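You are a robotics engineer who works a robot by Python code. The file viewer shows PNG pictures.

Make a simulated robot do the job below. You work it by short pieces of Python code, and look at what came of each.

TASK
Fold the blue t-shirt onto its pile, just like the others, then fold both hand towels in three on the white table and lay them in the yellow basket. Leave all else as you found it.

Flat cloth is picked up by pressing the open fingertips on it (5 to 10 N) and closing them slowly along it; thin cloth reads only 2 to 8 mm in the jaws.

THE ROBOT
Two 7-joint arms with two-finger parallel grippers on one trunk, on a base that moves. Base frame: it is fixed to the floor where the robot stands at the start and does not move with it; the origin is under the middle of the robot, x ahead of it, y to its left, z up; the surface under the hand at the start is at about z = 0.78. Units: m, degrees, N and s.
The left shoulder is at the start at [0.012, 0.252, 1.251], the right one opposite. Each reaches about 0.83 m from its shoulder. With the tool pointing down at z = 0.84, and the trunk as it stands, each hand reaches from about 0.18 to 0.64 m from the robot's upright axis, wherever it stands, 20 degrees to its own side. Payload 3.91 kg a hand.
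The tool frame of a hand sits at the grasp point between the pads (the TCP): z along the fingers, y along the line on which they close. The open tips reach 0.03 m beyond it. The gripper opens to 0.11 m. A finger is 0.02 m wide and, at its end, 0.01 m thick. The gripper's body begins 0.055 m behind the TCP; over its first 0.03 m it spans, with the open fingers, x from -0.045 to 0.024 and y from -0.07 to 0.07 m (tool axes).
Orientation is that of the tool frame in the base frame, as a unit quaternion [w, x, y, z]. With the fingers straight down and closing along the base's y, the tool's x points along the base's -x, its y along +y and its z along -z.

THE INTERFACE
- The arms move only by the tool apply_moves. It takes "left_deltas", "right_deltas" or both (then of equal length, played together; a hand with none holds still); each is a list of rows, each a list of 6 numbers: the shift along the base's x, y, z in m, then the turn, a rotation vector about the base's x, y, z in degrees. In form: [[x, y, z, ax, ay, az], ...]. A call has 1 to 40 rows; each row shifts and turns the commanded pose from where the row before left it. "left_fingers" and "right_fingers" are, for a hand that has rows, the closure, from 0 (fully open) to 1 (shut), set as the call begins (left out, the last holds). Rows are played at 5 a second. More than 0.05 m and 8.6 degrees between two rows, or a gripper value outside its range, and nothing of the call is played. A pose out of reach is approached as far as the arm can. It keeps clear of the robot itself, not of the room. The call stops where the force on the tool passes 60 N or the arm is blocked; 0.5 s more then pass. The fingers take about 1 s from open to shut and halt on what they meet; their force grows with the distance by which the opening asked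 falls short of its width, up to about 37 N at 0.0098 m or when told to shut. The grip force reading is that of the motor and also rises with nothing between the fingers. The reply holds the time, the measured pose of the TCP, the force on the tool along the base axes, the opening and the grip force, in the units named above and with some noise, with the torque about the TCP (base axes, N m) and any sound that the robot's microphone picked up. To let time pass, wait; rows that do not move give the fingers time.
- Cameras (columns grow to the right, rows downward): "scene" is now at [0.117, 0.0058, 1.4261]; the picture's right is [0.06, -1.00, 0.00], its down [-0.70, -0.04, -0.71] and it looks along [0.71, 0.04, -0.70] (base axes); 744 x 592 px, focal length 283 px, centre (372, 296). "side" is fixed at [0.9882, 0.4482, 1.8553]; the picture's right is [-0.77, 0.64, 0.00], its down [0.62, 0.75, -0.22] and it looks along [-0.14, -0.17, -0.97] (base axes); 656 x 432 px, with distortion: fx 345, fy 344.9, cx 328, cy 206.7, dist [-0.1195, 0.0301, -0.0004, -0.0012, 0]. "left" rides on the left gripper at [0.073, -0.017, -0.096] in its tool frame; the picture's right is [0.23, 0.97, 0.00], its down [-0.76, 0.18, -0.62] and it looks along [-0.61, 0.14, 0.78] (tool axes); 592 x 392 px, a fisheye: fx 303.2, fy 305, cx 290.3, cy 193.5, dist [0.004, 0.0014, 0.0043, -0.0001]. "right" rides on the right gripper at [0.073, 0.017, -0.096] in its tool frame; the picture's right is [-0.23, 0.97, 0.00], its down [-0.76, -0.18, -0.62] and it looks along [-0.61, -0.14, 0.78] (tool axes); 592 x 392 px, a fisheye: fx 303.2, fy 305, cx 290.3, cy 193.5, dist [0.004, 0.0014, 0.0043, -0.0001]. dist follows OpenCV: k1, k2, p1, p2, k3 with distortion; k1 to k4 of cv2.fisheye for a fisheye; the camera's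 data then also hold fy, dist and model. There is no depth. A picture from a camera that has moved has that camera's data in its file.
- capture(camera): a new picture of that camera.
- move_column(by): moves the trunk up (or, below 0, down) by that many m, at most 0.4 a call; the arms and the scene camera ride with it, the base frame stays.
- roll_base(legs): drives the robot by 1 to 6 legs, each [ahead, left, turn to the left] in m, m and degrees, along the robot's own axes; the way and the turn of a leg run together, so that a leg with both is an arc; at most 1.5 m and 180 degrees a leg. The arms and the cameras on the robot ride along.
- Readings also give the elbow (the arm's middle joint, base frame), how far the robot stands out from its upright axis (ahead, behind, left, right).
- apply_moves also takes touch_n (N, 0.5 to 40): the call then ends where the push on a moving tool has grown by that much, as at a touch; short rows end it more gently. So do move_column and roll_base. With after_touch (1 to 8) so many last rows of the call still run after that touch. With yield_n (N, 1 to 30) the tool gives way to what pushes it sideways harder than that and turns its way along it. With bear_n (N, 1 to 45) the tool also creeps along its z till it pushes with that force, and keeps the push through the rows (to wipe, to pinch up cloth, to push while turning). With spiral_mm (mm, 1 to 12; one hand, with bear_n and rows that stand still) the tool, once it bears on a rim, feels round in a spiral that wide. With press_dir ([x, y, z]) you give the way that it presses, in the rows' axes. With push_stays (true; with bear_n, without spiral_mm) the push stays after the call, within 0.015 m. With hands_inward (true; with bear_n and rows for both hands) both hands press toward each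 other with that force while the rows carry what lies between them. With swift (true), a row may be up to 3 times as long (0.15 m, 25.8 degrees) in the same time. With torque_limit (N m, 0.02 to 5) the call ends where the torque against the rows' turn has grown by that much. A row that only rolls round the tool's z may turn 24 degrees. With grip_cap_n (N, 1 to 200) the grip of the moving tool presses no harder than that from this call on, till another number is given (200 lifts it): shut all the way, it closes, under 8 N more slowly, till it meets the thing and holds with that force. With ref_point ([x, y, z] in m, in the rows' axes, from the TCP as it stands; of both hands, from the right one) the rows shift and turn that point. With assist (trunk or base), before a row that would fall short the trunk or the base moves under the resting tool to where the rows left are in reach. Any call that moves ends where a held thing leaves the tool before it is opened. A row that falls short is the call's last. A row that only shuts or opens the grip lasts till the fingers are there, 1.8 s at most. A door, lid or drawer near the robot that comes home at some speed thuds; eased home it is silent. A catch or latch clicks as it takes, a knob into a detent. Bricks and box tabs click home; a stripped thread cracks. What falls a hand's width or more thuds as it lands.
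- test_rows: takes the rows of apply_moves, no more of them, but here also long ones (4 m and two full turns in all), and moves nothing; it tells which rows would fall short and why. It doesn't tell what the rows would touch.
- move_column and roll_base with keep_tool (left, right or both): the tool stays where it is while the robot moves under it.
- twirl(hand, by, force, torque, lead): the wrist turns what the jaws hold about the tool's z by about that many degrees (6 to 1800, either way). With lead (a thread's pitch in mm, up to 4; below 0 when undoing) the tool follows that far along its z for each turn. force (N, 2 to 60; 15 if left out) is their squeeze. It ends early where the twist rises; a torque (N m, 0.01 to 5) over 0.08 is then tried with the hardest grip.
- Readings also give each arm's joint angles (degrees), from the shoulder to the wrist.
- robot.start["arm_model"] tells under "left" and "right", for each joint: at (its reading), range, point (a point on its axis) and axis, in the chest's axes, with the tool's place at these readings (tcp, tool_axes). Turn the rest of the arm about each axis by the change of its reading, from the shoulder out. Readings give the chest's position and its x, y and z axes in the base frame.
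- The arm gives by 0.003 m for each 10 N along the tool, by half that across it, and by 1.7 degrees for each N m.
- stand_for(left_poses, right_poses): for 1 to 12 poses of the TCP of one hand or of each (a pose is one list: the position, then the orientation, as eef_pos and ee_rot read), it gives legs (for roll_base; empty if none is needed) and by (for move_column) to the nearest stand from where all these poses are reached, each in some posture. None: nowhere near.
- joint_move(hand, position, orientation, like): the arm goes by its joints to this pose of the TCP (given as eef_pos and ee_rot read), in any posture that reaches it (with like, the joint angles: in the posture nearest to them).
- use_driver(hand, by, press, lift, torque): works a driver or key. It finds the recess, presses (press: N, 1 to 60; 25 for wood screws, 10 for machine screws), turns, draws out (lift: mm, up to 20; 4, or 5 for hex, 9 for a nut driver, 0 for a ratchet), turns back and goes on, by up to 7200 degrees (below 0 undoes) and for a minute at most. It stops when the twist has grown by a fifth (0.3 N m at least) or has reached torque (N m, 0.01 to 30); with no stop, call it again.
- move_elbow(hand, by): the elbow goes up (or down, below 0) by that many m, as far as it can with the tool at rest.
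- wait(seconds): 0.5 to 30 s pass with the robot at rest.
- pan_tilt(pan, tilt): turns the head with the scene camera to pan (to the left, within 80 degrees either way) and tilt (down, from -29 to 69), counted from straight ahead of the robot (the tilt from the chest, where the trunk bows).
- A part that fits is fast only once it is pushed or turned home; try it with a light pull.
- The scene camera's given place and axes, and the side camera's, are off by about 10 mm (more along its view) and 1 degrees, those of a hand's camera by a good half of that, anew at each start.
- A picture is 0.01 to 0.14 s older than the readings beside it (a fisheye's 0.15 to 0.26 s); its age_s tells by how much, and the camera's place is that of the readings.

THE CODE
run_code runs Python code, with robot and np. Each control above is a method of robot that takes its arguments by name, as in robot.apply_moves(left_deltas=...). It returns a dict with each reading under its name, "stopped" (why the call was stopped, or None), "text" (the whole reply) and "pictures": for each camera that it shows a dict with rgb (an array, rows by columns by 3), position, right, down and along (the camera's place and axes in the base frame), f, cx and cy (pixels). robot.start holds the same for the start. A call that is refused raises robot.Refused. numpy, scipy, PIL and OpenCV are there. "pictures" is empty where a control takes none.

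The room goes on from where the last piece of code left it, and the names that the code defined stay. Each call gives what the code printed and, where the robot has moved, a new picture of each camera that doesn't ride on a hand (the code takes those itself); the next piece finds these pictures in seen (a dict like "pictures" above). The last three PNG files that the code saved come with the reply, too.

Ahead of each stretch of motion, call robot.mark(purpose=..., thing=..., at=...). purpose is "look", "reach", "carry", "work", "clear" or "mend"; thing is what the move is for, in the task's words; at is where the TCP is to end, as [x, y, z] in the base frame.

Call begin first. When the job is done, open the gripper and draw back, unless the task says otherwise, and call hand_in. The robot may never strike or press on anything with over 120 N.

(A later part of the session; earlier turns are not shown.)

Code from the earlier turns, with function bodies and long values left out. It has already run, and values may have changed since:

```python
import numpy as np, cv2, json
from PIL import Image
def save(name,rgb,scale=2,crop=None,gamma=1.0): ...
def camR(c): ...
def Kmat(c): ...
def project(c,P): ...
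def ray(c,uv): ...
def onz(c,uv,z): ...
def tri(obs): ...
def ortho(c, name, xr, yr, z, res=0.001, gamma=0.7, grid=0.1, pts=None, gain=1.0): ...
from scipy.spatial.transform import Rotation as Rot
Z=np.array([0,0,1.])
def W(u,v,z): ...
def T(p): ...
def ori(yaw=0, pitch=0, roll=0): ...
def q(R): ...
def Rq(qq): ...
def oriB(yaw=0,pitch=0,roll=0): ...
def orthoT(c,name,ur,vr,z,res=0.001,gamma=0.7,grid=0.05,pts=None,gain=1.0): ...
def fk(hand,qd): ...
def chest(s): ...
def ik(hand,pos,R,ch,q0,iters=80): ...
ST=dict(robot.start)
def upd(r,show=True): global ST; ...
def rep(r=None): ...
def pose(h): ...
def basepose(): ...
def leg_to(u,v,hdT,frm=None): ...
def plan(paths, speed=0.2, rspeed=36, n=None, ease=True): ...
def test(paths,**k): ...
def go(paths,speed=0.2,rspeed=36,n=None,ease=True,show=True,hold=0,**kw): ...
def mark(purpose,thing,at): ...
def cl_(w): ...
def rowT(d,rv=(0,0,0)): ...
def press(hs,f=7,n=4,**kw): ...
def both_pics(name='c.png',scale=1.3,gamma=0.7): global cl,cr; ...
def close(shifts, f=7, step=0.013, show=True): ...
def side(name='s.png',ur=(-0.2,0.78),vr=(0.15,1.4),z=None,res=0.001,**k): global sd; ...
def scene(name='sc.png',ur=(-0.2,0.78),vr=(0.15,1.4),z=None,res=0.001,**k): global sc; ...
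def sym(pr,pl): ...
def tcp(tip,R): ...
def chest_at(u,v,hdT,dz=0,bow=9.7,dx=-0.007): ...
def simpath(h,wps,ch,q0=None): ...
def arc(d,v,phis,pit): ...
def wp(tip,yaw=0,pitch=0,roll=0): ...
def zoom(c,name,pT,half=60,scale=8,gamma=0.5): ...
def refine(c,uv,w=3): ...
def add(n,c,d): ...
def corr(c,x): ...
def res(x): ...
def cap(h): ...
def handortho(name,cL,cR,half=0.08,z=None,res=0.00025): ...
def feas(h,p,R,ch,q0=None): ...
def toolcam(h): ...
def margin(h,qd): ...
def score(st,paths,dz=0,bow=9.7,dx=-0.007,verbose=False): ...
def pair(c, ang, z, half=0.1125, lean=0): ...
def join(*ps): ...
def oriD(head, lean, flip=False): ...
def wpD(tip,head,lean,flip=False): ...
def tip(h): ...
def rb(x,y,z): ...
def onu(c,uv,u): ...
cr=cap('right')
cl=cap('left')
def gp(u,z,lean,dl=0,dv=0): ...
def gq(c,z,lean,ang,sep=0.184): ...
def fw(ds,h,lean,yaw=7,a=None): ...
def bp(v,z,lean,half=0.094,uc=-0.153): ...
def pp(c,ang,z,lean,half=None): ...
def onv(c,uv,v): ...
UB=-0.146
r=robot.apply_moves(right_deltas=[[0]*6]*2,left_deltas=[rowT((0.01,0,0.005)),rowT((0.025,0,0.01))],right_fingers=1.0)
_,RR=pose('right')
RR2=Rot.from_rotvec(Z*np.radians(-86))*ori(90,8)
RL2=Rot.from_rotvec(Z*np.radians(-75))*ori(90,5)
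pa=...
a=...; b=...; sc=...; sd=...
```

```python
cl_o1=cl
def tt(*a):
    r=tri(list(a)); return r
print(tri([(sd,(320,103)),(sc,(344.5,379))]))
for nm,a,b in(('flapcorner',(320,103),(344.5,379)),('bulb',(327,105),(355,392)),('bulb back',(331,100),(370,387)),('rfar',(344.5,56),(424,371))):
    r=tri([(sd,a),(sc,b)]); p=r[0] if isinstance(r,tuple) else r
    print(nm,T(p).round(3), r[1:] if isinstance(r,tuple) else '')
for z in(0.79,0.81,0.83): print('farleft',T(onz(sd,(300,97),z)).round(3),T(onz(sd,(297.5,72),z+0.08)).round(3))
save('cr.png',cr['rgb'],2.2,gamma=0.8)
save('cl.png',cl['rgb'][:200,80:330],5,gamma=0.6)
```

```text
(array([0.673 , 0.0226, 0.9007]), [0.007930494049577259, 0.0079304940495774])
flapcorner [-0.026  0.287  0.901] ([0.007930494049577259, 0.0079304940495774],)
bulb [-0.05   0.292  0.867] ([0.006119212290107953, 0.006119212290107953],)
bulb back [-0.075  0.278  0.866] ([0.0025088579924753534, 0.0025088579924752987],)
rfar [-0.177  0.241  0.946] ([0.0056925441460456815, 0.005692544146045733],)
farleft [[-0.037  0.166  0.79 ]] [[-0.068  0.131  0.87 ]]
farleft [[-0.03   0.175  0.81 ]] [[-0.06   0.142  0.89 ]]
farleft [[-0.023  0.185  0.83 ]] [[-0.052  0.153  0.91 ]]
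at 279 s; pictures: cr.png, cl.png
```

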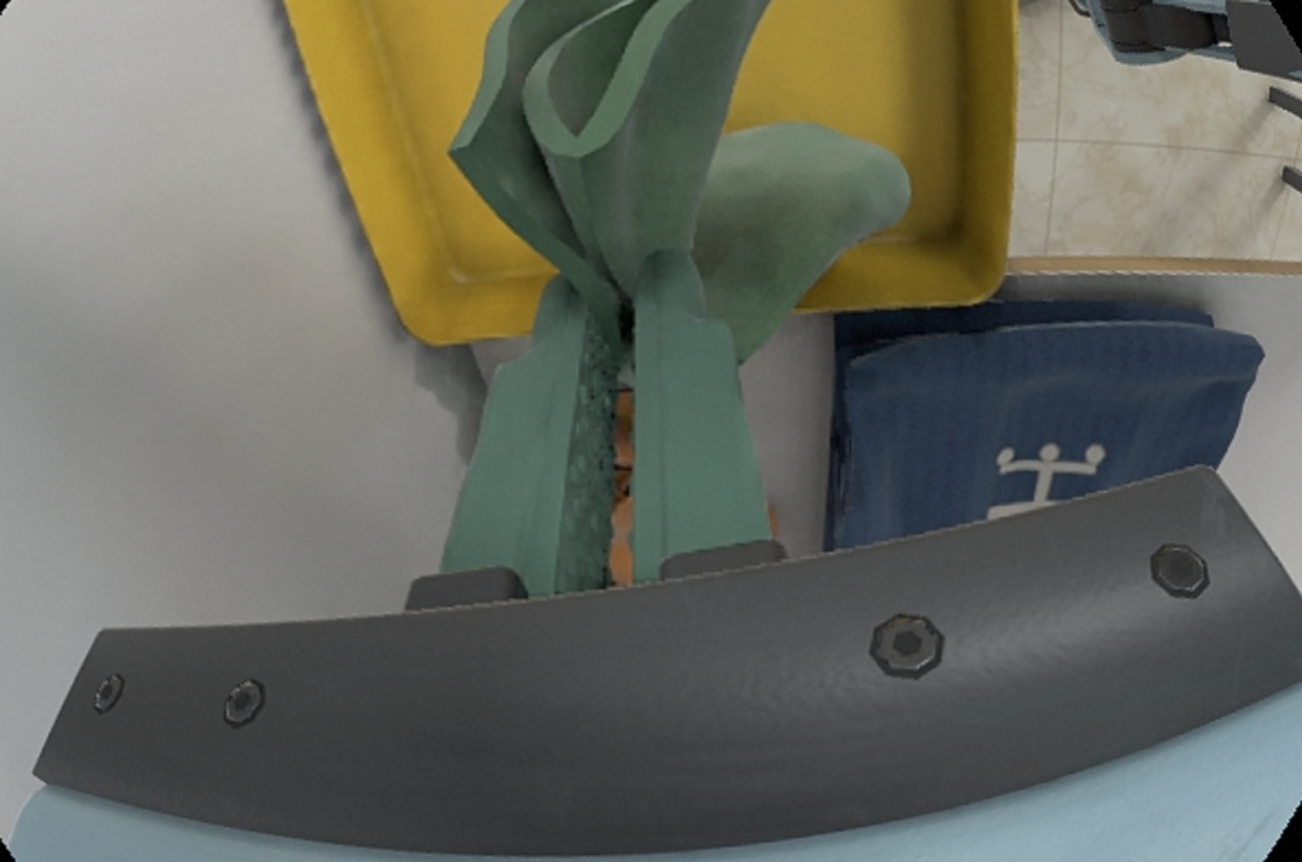

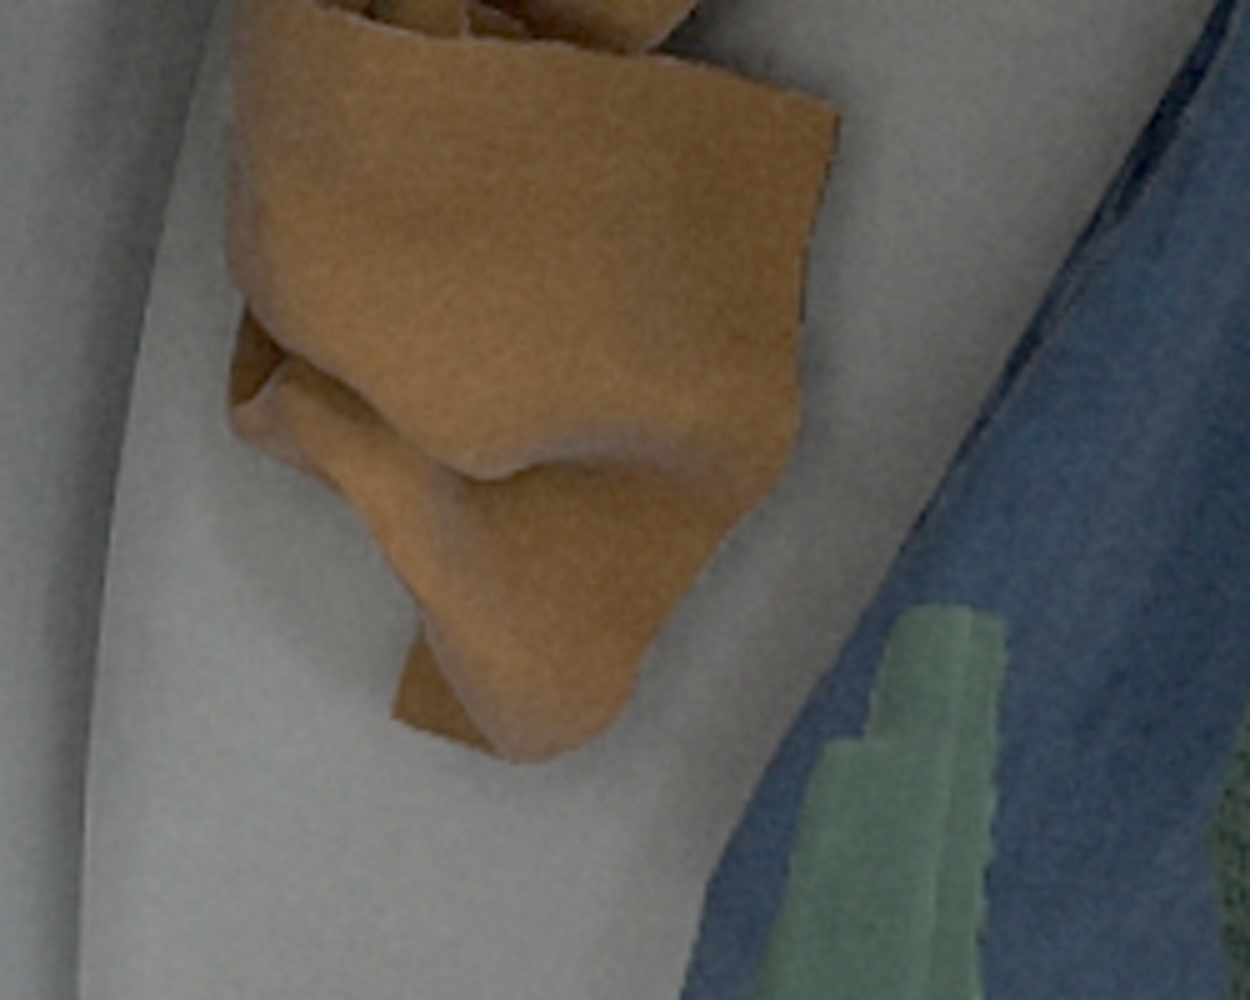

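```python
def rr(p,lean,yaw=-87):
    R=Rot.from_rotvec(Z*np.radians(yaw))*ori(90,lean); return (tcp(p,R),R)
def look_b(pT=(-0.14,0.18,0.85)):
    global sc,sd
    both_pics('c.png',1.3)
    sc=cap('scene'); sd=cap('side')
    a=zoom(sd,None,pT,half=66,scale=6)
    b=zoom(sc,None,pT,half=99,scale=4)
    Image.fromarray(np.hstack([a,b])).save('z.png')
    print(tip('left'),tip('right'))
pa={'right':[rr((-0.08,0.125,1.045),15),rr((-0.10,0.125,1.01),20),rr((-0.16,0.155,0.965),24)]}
if 'every row' in test(pa,speed=0.08)['text']:
    go(pa,speed=0.08,hold=1)
    look_b()
```

```text
test 13 rows: every row is in reach
  l T [0.1486 0.2823 1.0597] F [-0.4 -0.1  0.1] w 0.0239 g 0.1 q [114, 44, -111, 100, -85, 75, -39]
  r T [-0.1601  0.1669  0.9917] F [ 0.1  0.  -0.2] w 0.0065 g 22.9 q [93, 24, -96, 100, 58, -84, 5]
  >> right joints allow a turn about the tool's z of: [230.0, -190.0]
  >> stops so far: 2
[0.1493 0.2797 1.0298] [-0.1595  0.1548  0.9643]
at 287 s; pictures: scene, side, c.png, z.png
```

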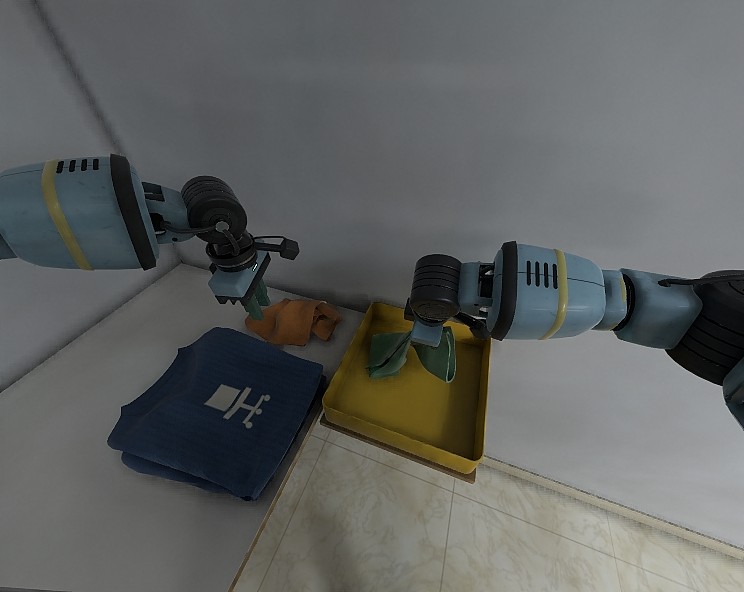

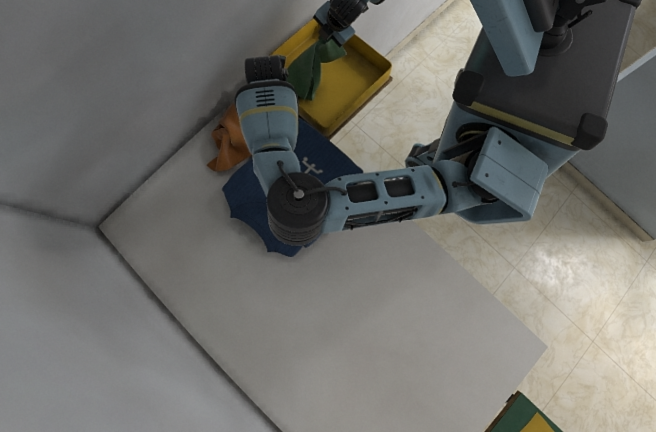

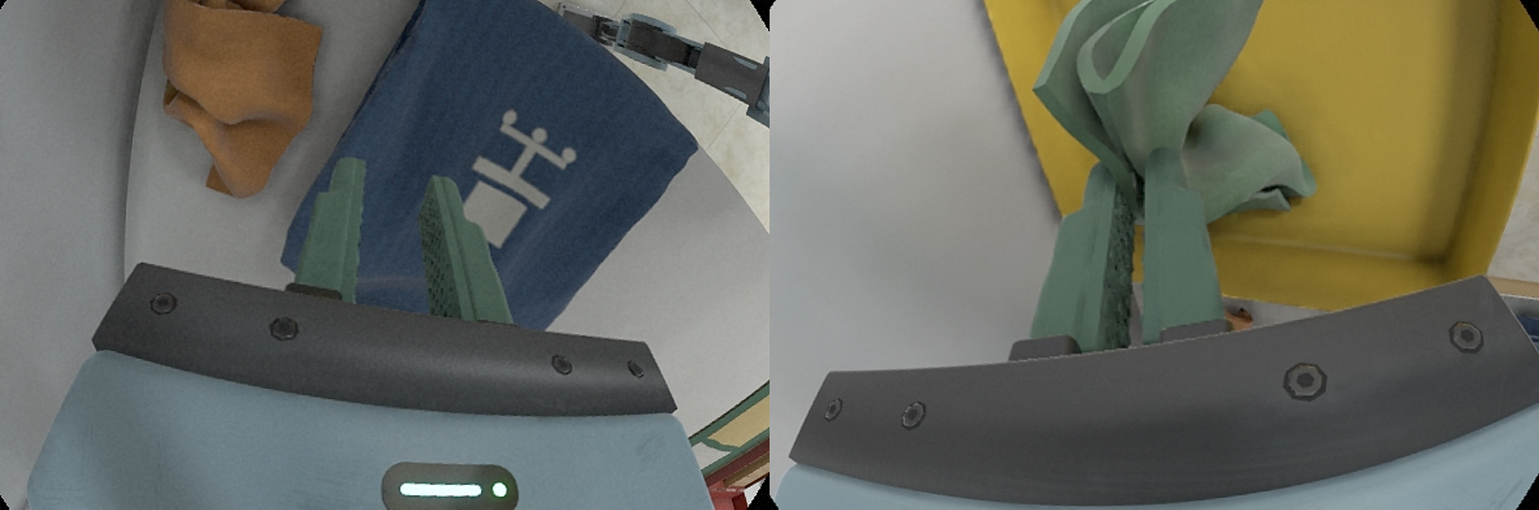

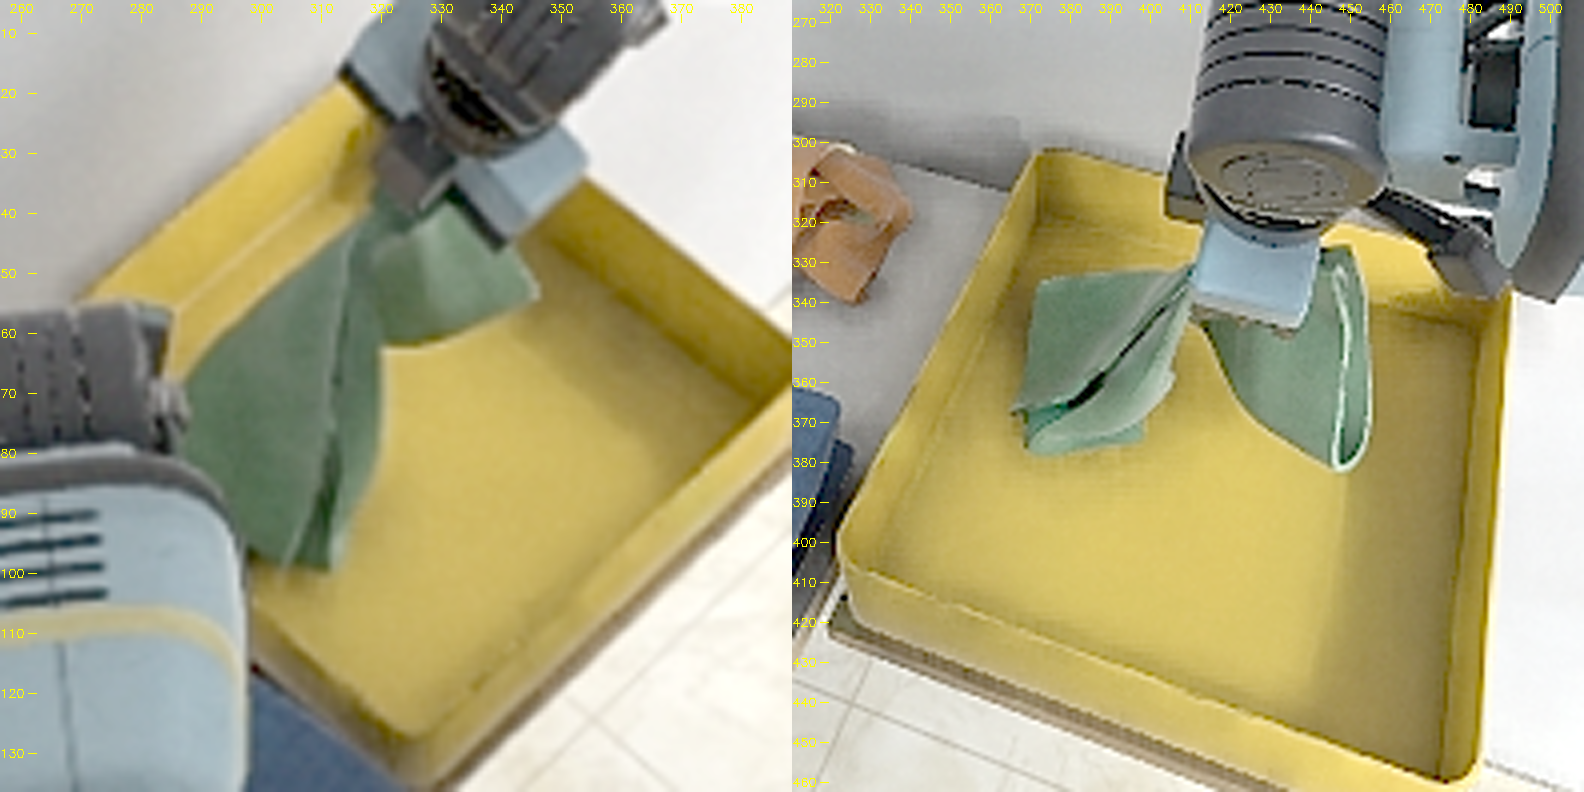

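```python
ch=chest_at(*basepose())
for head,lean in((-100,50),(-115,50),(-100,60),(-120,55)):
    print(head,lean)
    simpath('left',[wpD((0.02,0.32,1.05),head+(-20),lean/2,True),wpD((-0.10,0.32,1.04),head,lean,True),wpD((-0.125,0.22,0.97),head,lean,True)],ch)
simpath('right',[rr((-0.17,0.15,1.12),10)],ch)
print(test({'right':[rr((-0.15,0.15,1.04),17),rr((-0.17,0.15,1.12),10)],'left':[wpD((0.05,0.32,1.05),-135,25,True),wpD((-0.085,0.33,1.045),-110,50,True)]},speed=0.12)['stopped'])
```

```text
-100 50
   l [0.026 0.331 1.077] [  96.   50.  -86.  127. -104.   71.   31.] err 0.000 0.0 [0.31 0.59 1.24]
   l [-0.096  0.343  1.059] [  95.   28. -102.  140. -154.   83.   91.] err 0.000 0.0 [0.24 0.49 1.22]
   l [-0.121  0.243  0.989] [  86.   20. -102.  115. -159.   69.   84.] err 0.000 0.0 [0.2  0.47 1.17]
-115 50
   l [0.029 0.329 1.077] [ 94.  51. -84. 123. -96.  69.   9.] err 0.000 0.0 [0.32 0.59 1.23]
   l [-0.09   0.341  1.059] [  73.   37.  -79.  140. -150.   73.   57.] err 0.000 0.0 [0.26 0.55 1.13]
   l [-0.115  0.241  0.989] [  67.   26.  -80.  115. -153.   60.   48.] err 0.000 0.0 [0.21 0.52 1.09]
-100 60
   l [0.027 0.333 1.076] [  92.   53.  -83.  130. -108.   67.   31.] err 0.000 0.0 [0.32 0.6  1.22]
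   l [-0.095  0.346  1.055] [ 100.   26. -115.  143. -163.   84.  104.] err 0.025 7.5 [0.23 0.48 1.24]
   l [-0.12   0.246  0.985] [  96.   16. -118.  118. -163.   68.  106.] err 0.033 10.8 [0.18 0.45 1.21]
-120 55
   l [0.031 0.329 1.077] [ 92.  52. -82. 122. -94.  67.   2.] err 0.000 0.0 [0.32 0.6  1.22]
   l [-0.088  0.341  1.057] [  53.   37.  -62.  140. -151.   70.   38.] err 0.000 0.0 [0.25 0.6  1.05]
   l [-0.113  0.241  0.987] [  50.   25.  -63.  115. -154.   57.   27.] err 0.000 0.0 [0.19 0.57 1.02]
   r [-0.17   0.155  1.15 ] [115.  25. -96.  90.  94. -89. -10.] err 0.000 0.0 [-0.47  0.25  1.33]
test 13 rows: every row is in reach
None
at 287 s; pictures: scene, side
```

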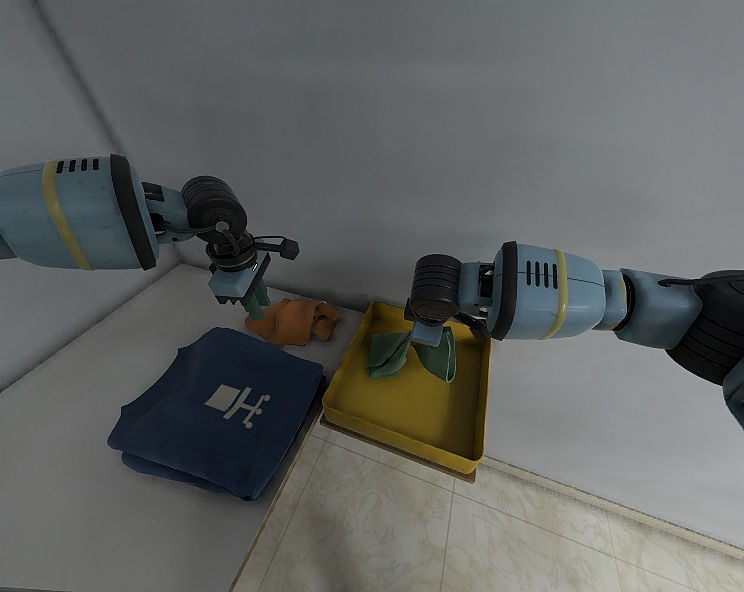

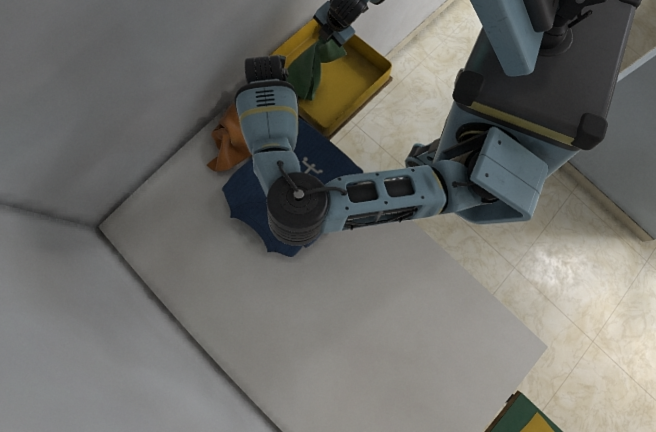

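```python
mark('mend','green hand towel',(-0.07,0.24,1.0))
pa={'right':[rr((-0.135,0.14,1.04),17),rr((-0.125,0.135,1.12),10)],'left':[wpD((0.06,0.31,1.045),-135,25,True),wpD((-0.045,0.315,1.035),-108,48,True)]}
if 'every row' in test(pa,speed=0.12)['text']:
    go(pa,speed=0.12,hold=2,left_fingers=cl_(0.08))
    look_b((-0.10,0.2,0.98))
```

```text
test 12 rows: every row is in reach
  l T [-0.0382  0.3368  1.0551] F [-0.1  0.4  0. ] w 0.0798 g 0.1 q [96, 45, -102, 140, -149, 63, 74]
  r T [-0.1251  0.1406  1.1498] F [ 0.   0.2 -0.3] w 0.0065 g 22.4 q [105, 16, -83, 79, 83, -97, -13]
  >> left joints allow a turn about the tool's z of: [290.0, -170.0]
  >> right joints allow a turn about the tool's z of: [190.0, -160.0]
  >> stops so far: 2
[-0.0452  0.3156  1.035 ] [-0.1249  0.1352  1.1203]
at 292 s; pictures: scene, side, c.png, z.png
```

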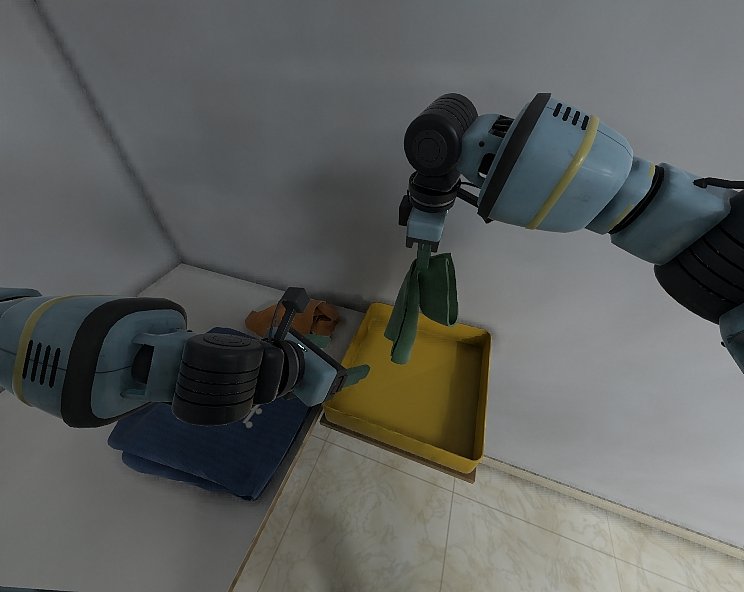

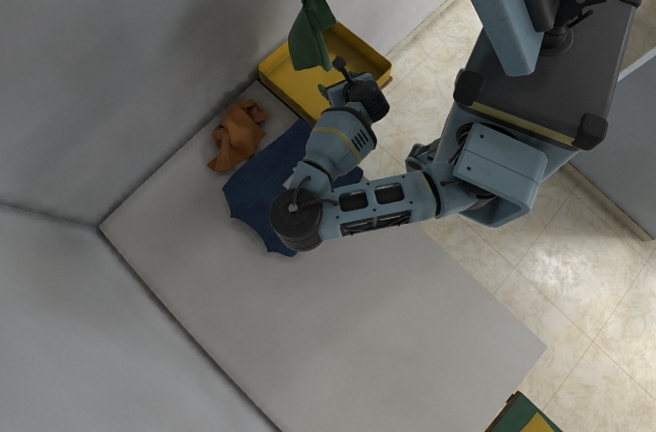

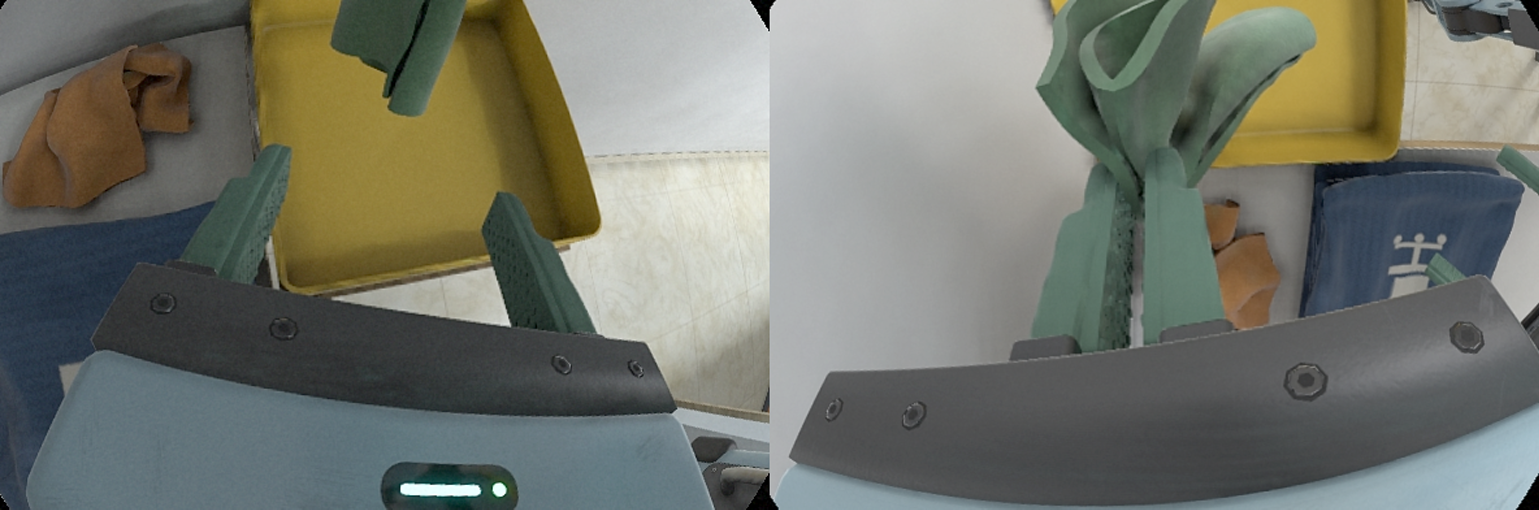

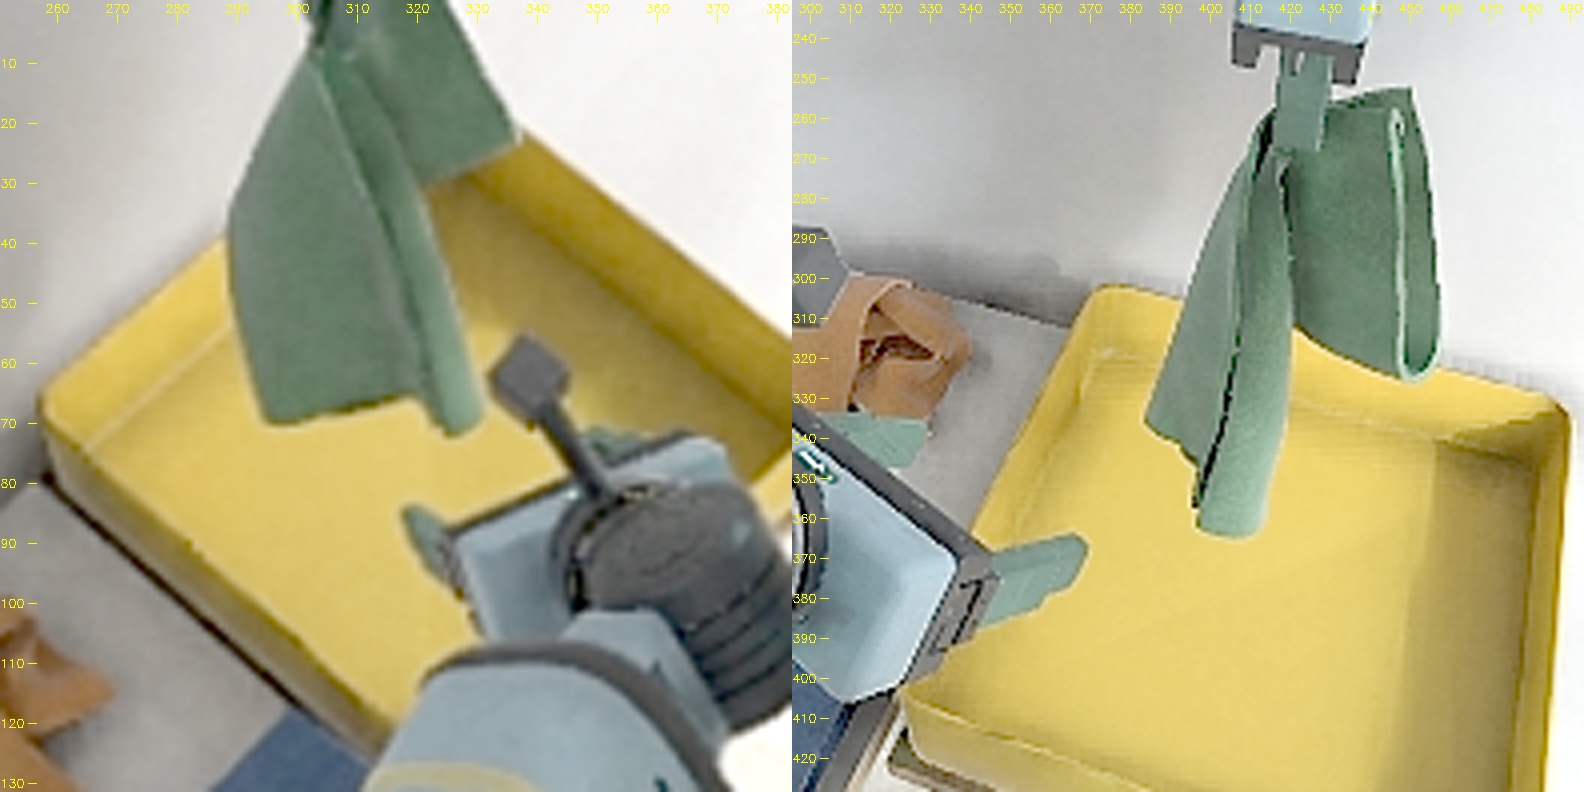

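```python
cl_o2=cl
save('cl.png',cl['rgb'][:130,220:400],6,gamma=0.7)
save('cr.png',cr['rgb'][:170,290:470],6,gamma=0.8)
for nm,obs in(('bulb',[(sd,(327.5,71)),(sc,(405,364)),(cl,(311.5,87.7)),(cr,(418,33))]),('flapcorner',[(sd,(322,69)),(sc,(396.5,357)),(cl,(295.4,74.6)),(cr,(409,41))]),('farleft',[(sd,(295.5,69.5)),(sc,(384,336)),(cl,(255,36))])):
    r=tri(obs); print(nm,T(r[0]).round(3),np.round(r[1],3))
    r=tri(obs[1:]); print(nm,T(r[0]).round(3),np.round(r[1],3))
```

```text
bulb [-0.12   0.221  0.907] [0.004 0.013 0.02  0.012]
bulb [-0.12   0.222  0.904] [0.014 0.019 0.012]
flapcorner [-0.106  0.21   0.914] [0.009 0.007 0.023 0.016]
flapcorner [-0.104  0.211  0.907] [0.007 0.021 0.016]
farleft [-0.059  0.133  0.882] [0.008 0.01  0.006]
farleft [-0.057  0.127  0.868] [0.007 0.007]
at 292 s; pictures: cl.png, cr.png
```

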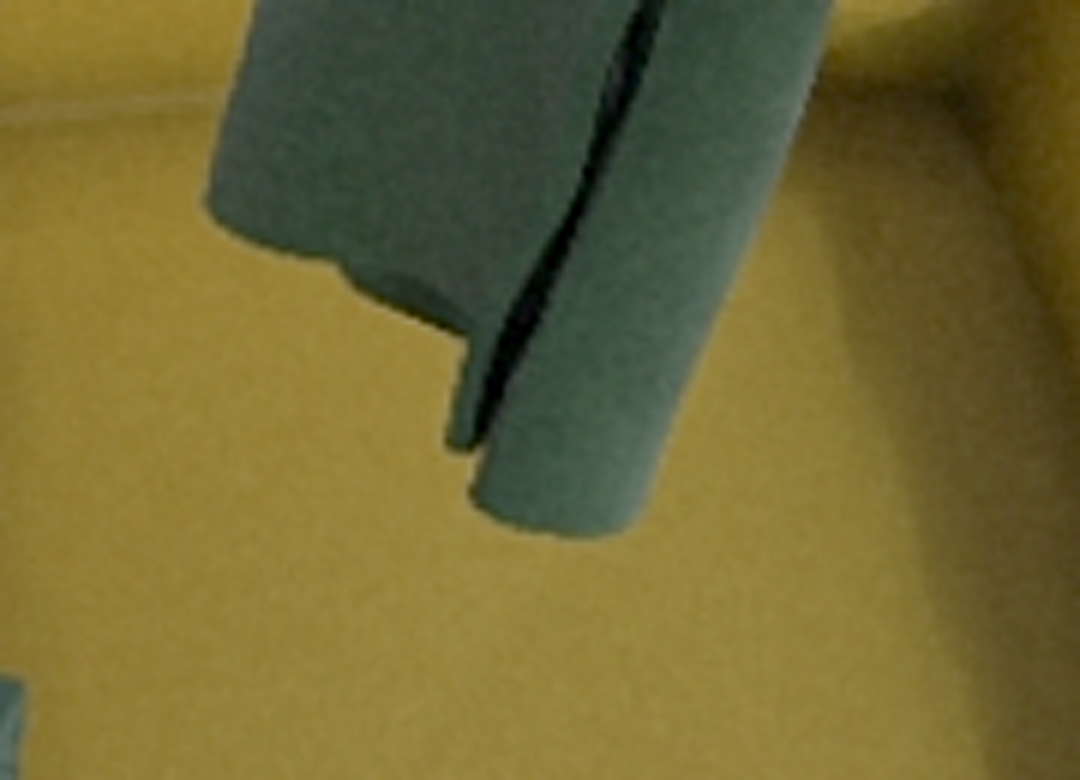

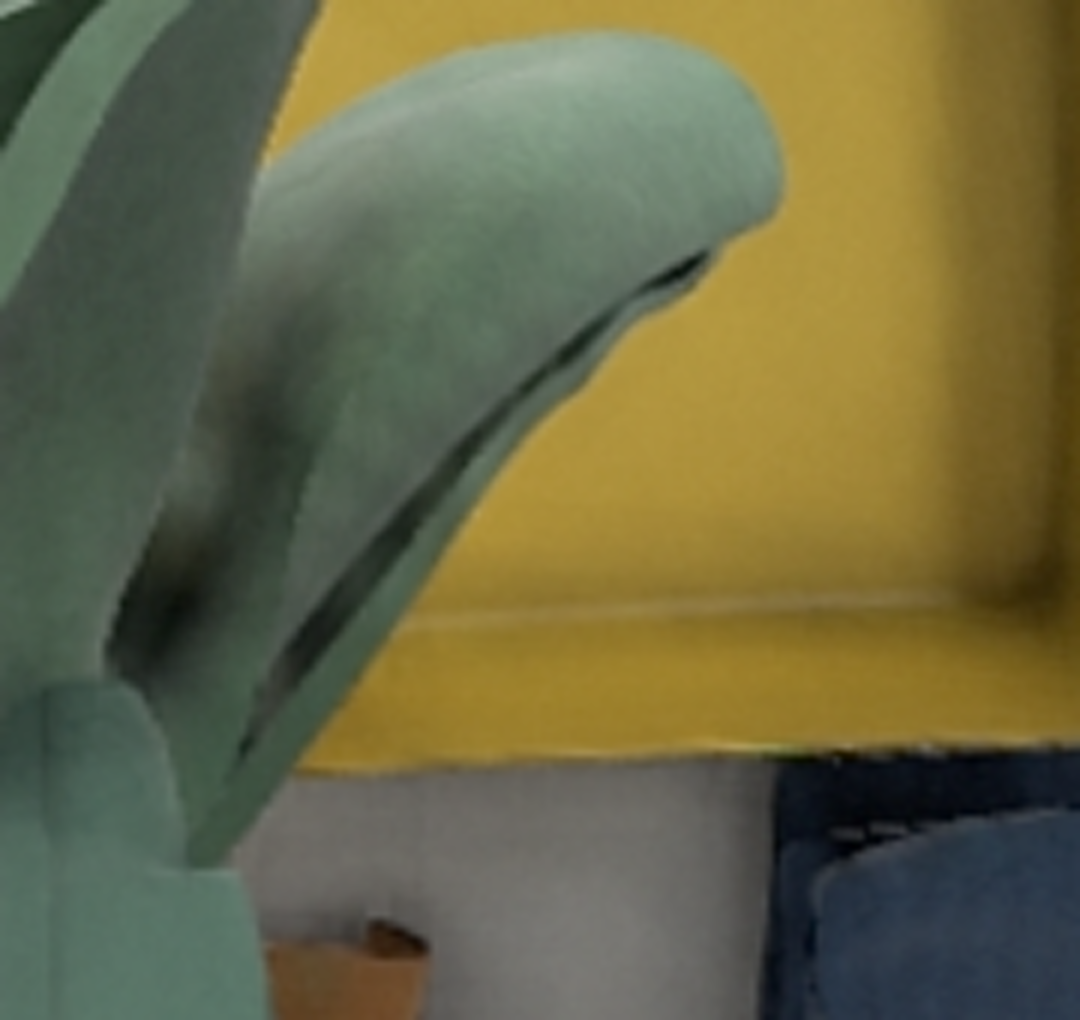

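```python
look_b((-0.10,0.2,0.98))
a=cv2.resize(cl['rgb'][:130,220:400],None,fx=4,fy=4,interpolation=cv2.INTER_CUBIC)
b=cv2.resize(cr['rgb'][:130,290:470],None,fx=4,fy=4,interpolation=cv2.INTER_CUBIC)
save('c2.png',np.hstack([a,b]),1,gamma=0.7)
```

```text
[-0.0452  0.3156  1.035 ] [-0.1249  0.1352  1.1203]
at 293 s; pictures: c.png, z.png, c2.png
```

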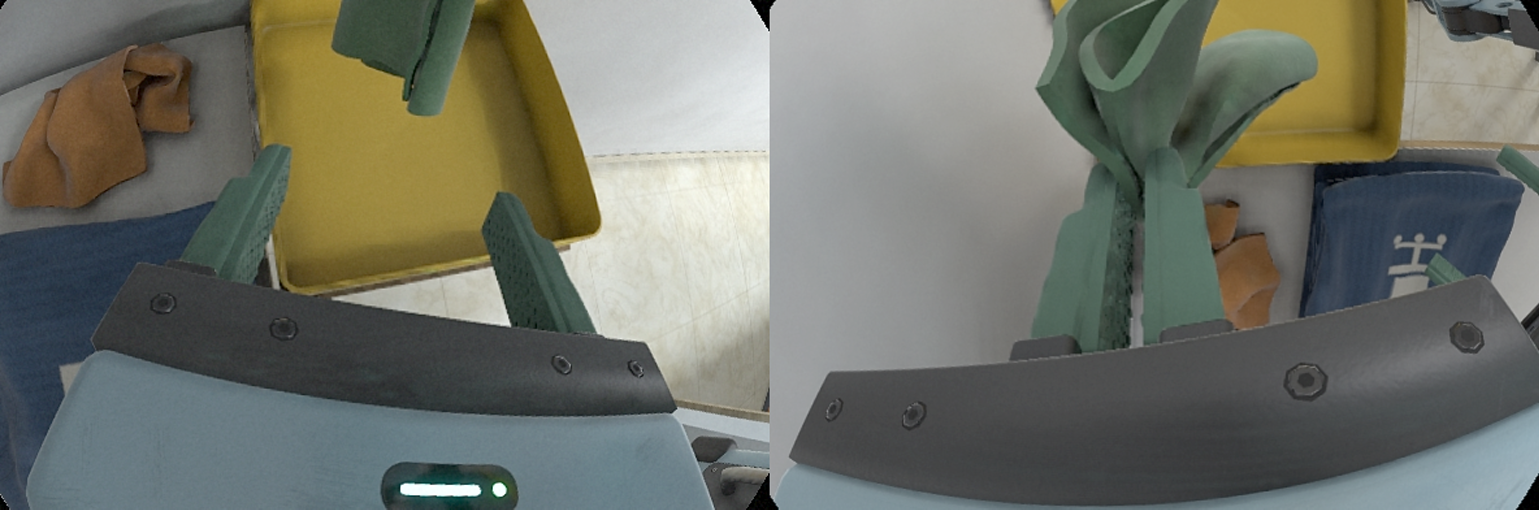

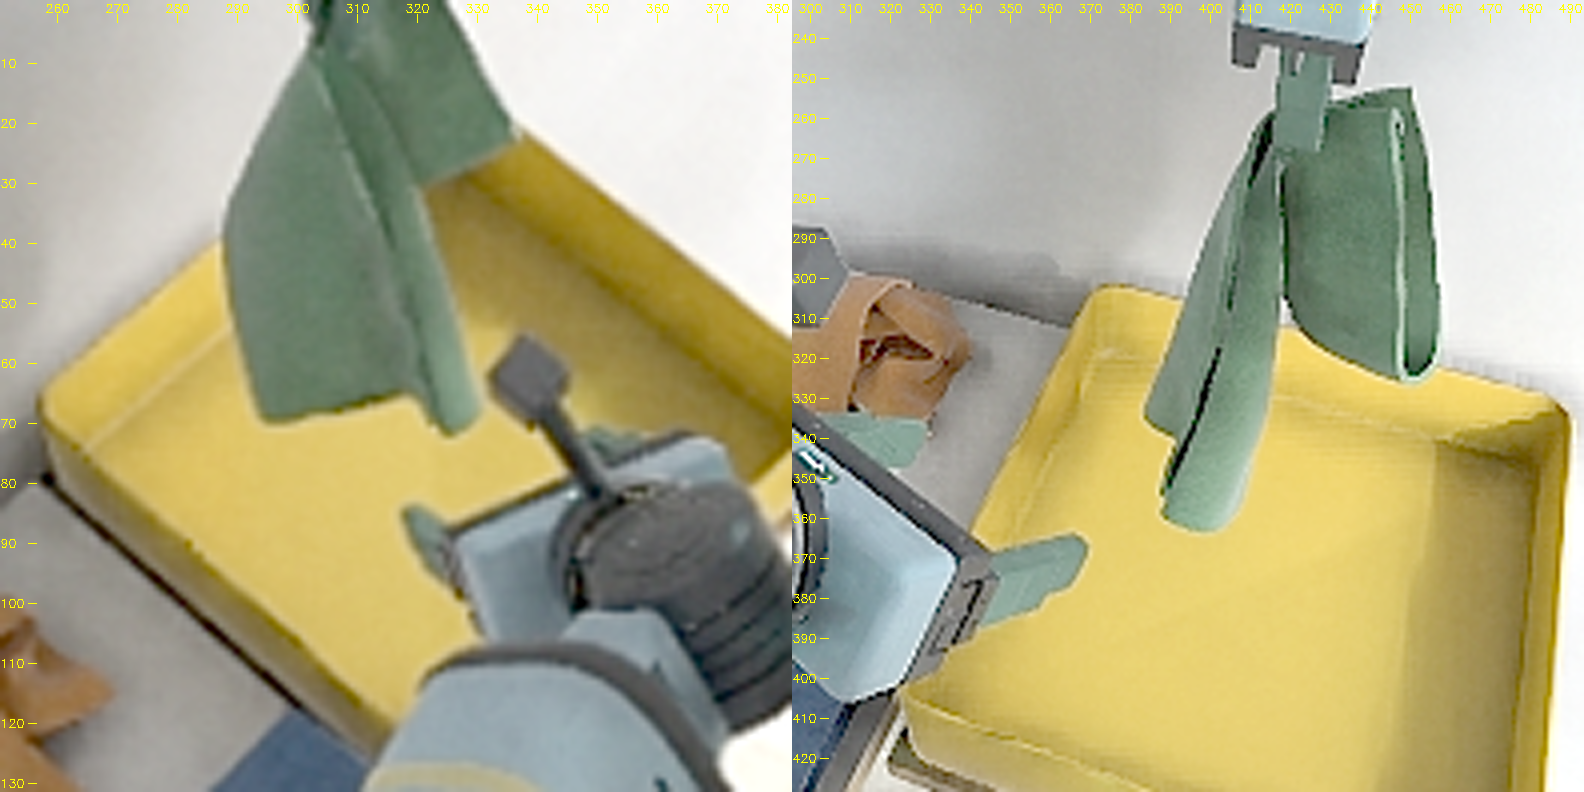

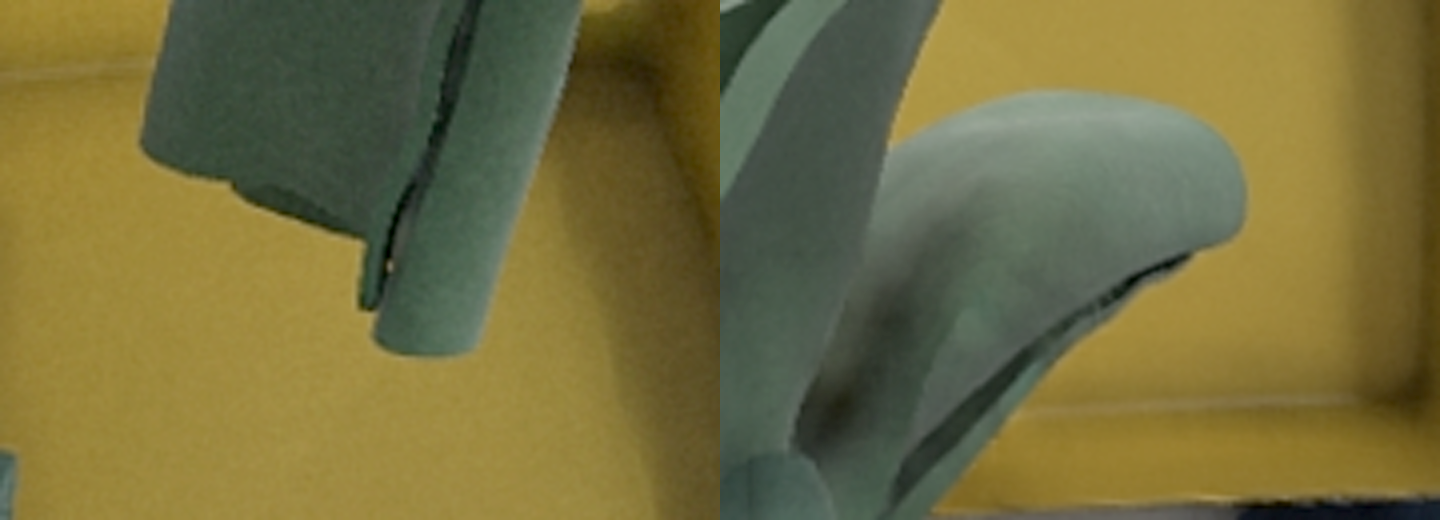

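```python
pa={'left':[wpD((-0.094,0.245,0.985),-104,53,True),wpD((-0.111,0.174,0.940),-103,55,True)]}
if 'every row' in test(pa,speed=0.1)['text']:
    go(pa,speed=0.1,hold=1)
    look_b((-0.10,0.2,0.98))
```

```text
test 11 rows: left hand would fall short: row 7, 8, 9, 10 (row 7: joint 5 at its end (1 is at the shoulder); short by 0.006 m and 0.0 degrees; another posture of the arm reaches the last pose; with assist the robot looks for a place from which the rows are in reach)
at 293 s; pictures: scene, side
```

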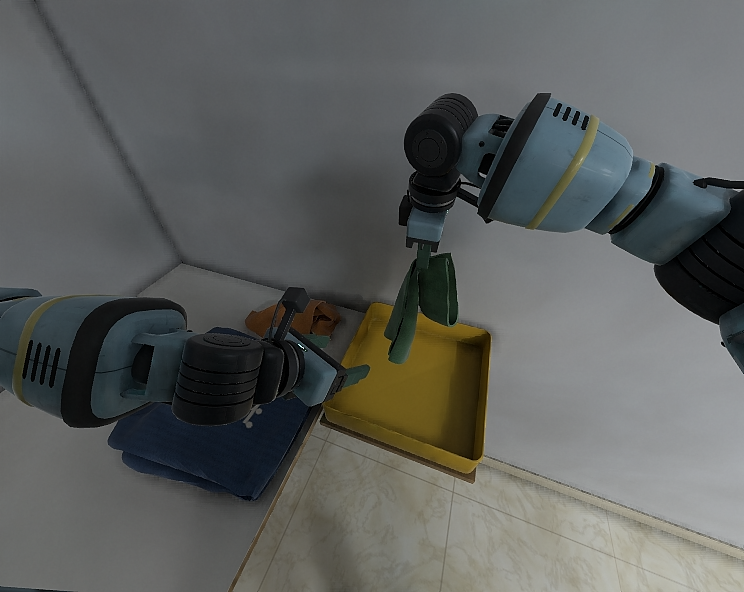

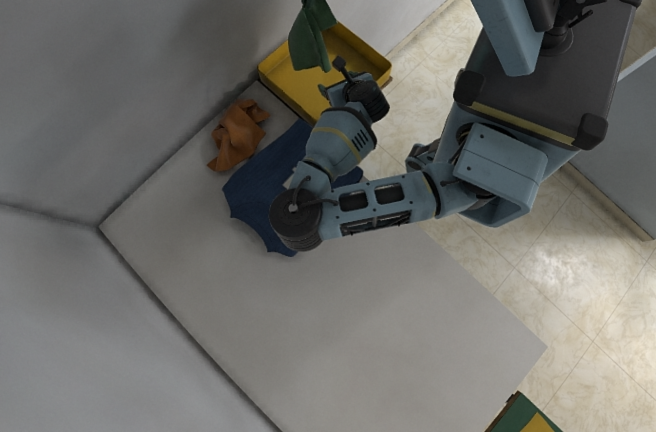

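```python
for LN in(51,48,45):
    pa={'left':[wpD((-0.094,0.24,0.99),-106,LN,True),wpD((-0.111,0.174,0.939),-105,LN,True)]}
    if 'every row' in test(pa,speed=0.1)['text']:
        go(pa,speed=0.1,hold=1)
        look_b((-0.10,0.2,0.98)); break
print(LN)
```

```text
test 11 rows: every row is in reach
  l T [-0.105   0.1961  0.9588] F [-0.3  0.4 -0.3] w 0.0798 g 0.1 q [85, 21, -104, 104, -160, 53, 78]
  r T [-0.1253  0.1407  1.15  ] F [-0.2  0.1 -0.2] w 0.0065 g 22.1 q [105, 16, -83, 79, 83, -97, -13]
  >> left joints allow a turn about the tool's z of: [290.0, -130.0]
  >> stops so far: 2
[-0.111   0.1736  0.9399] [-0.1251  0.1352  1.1205]
51
at 296 s; pictures: scene, side, c.png, z.png
```

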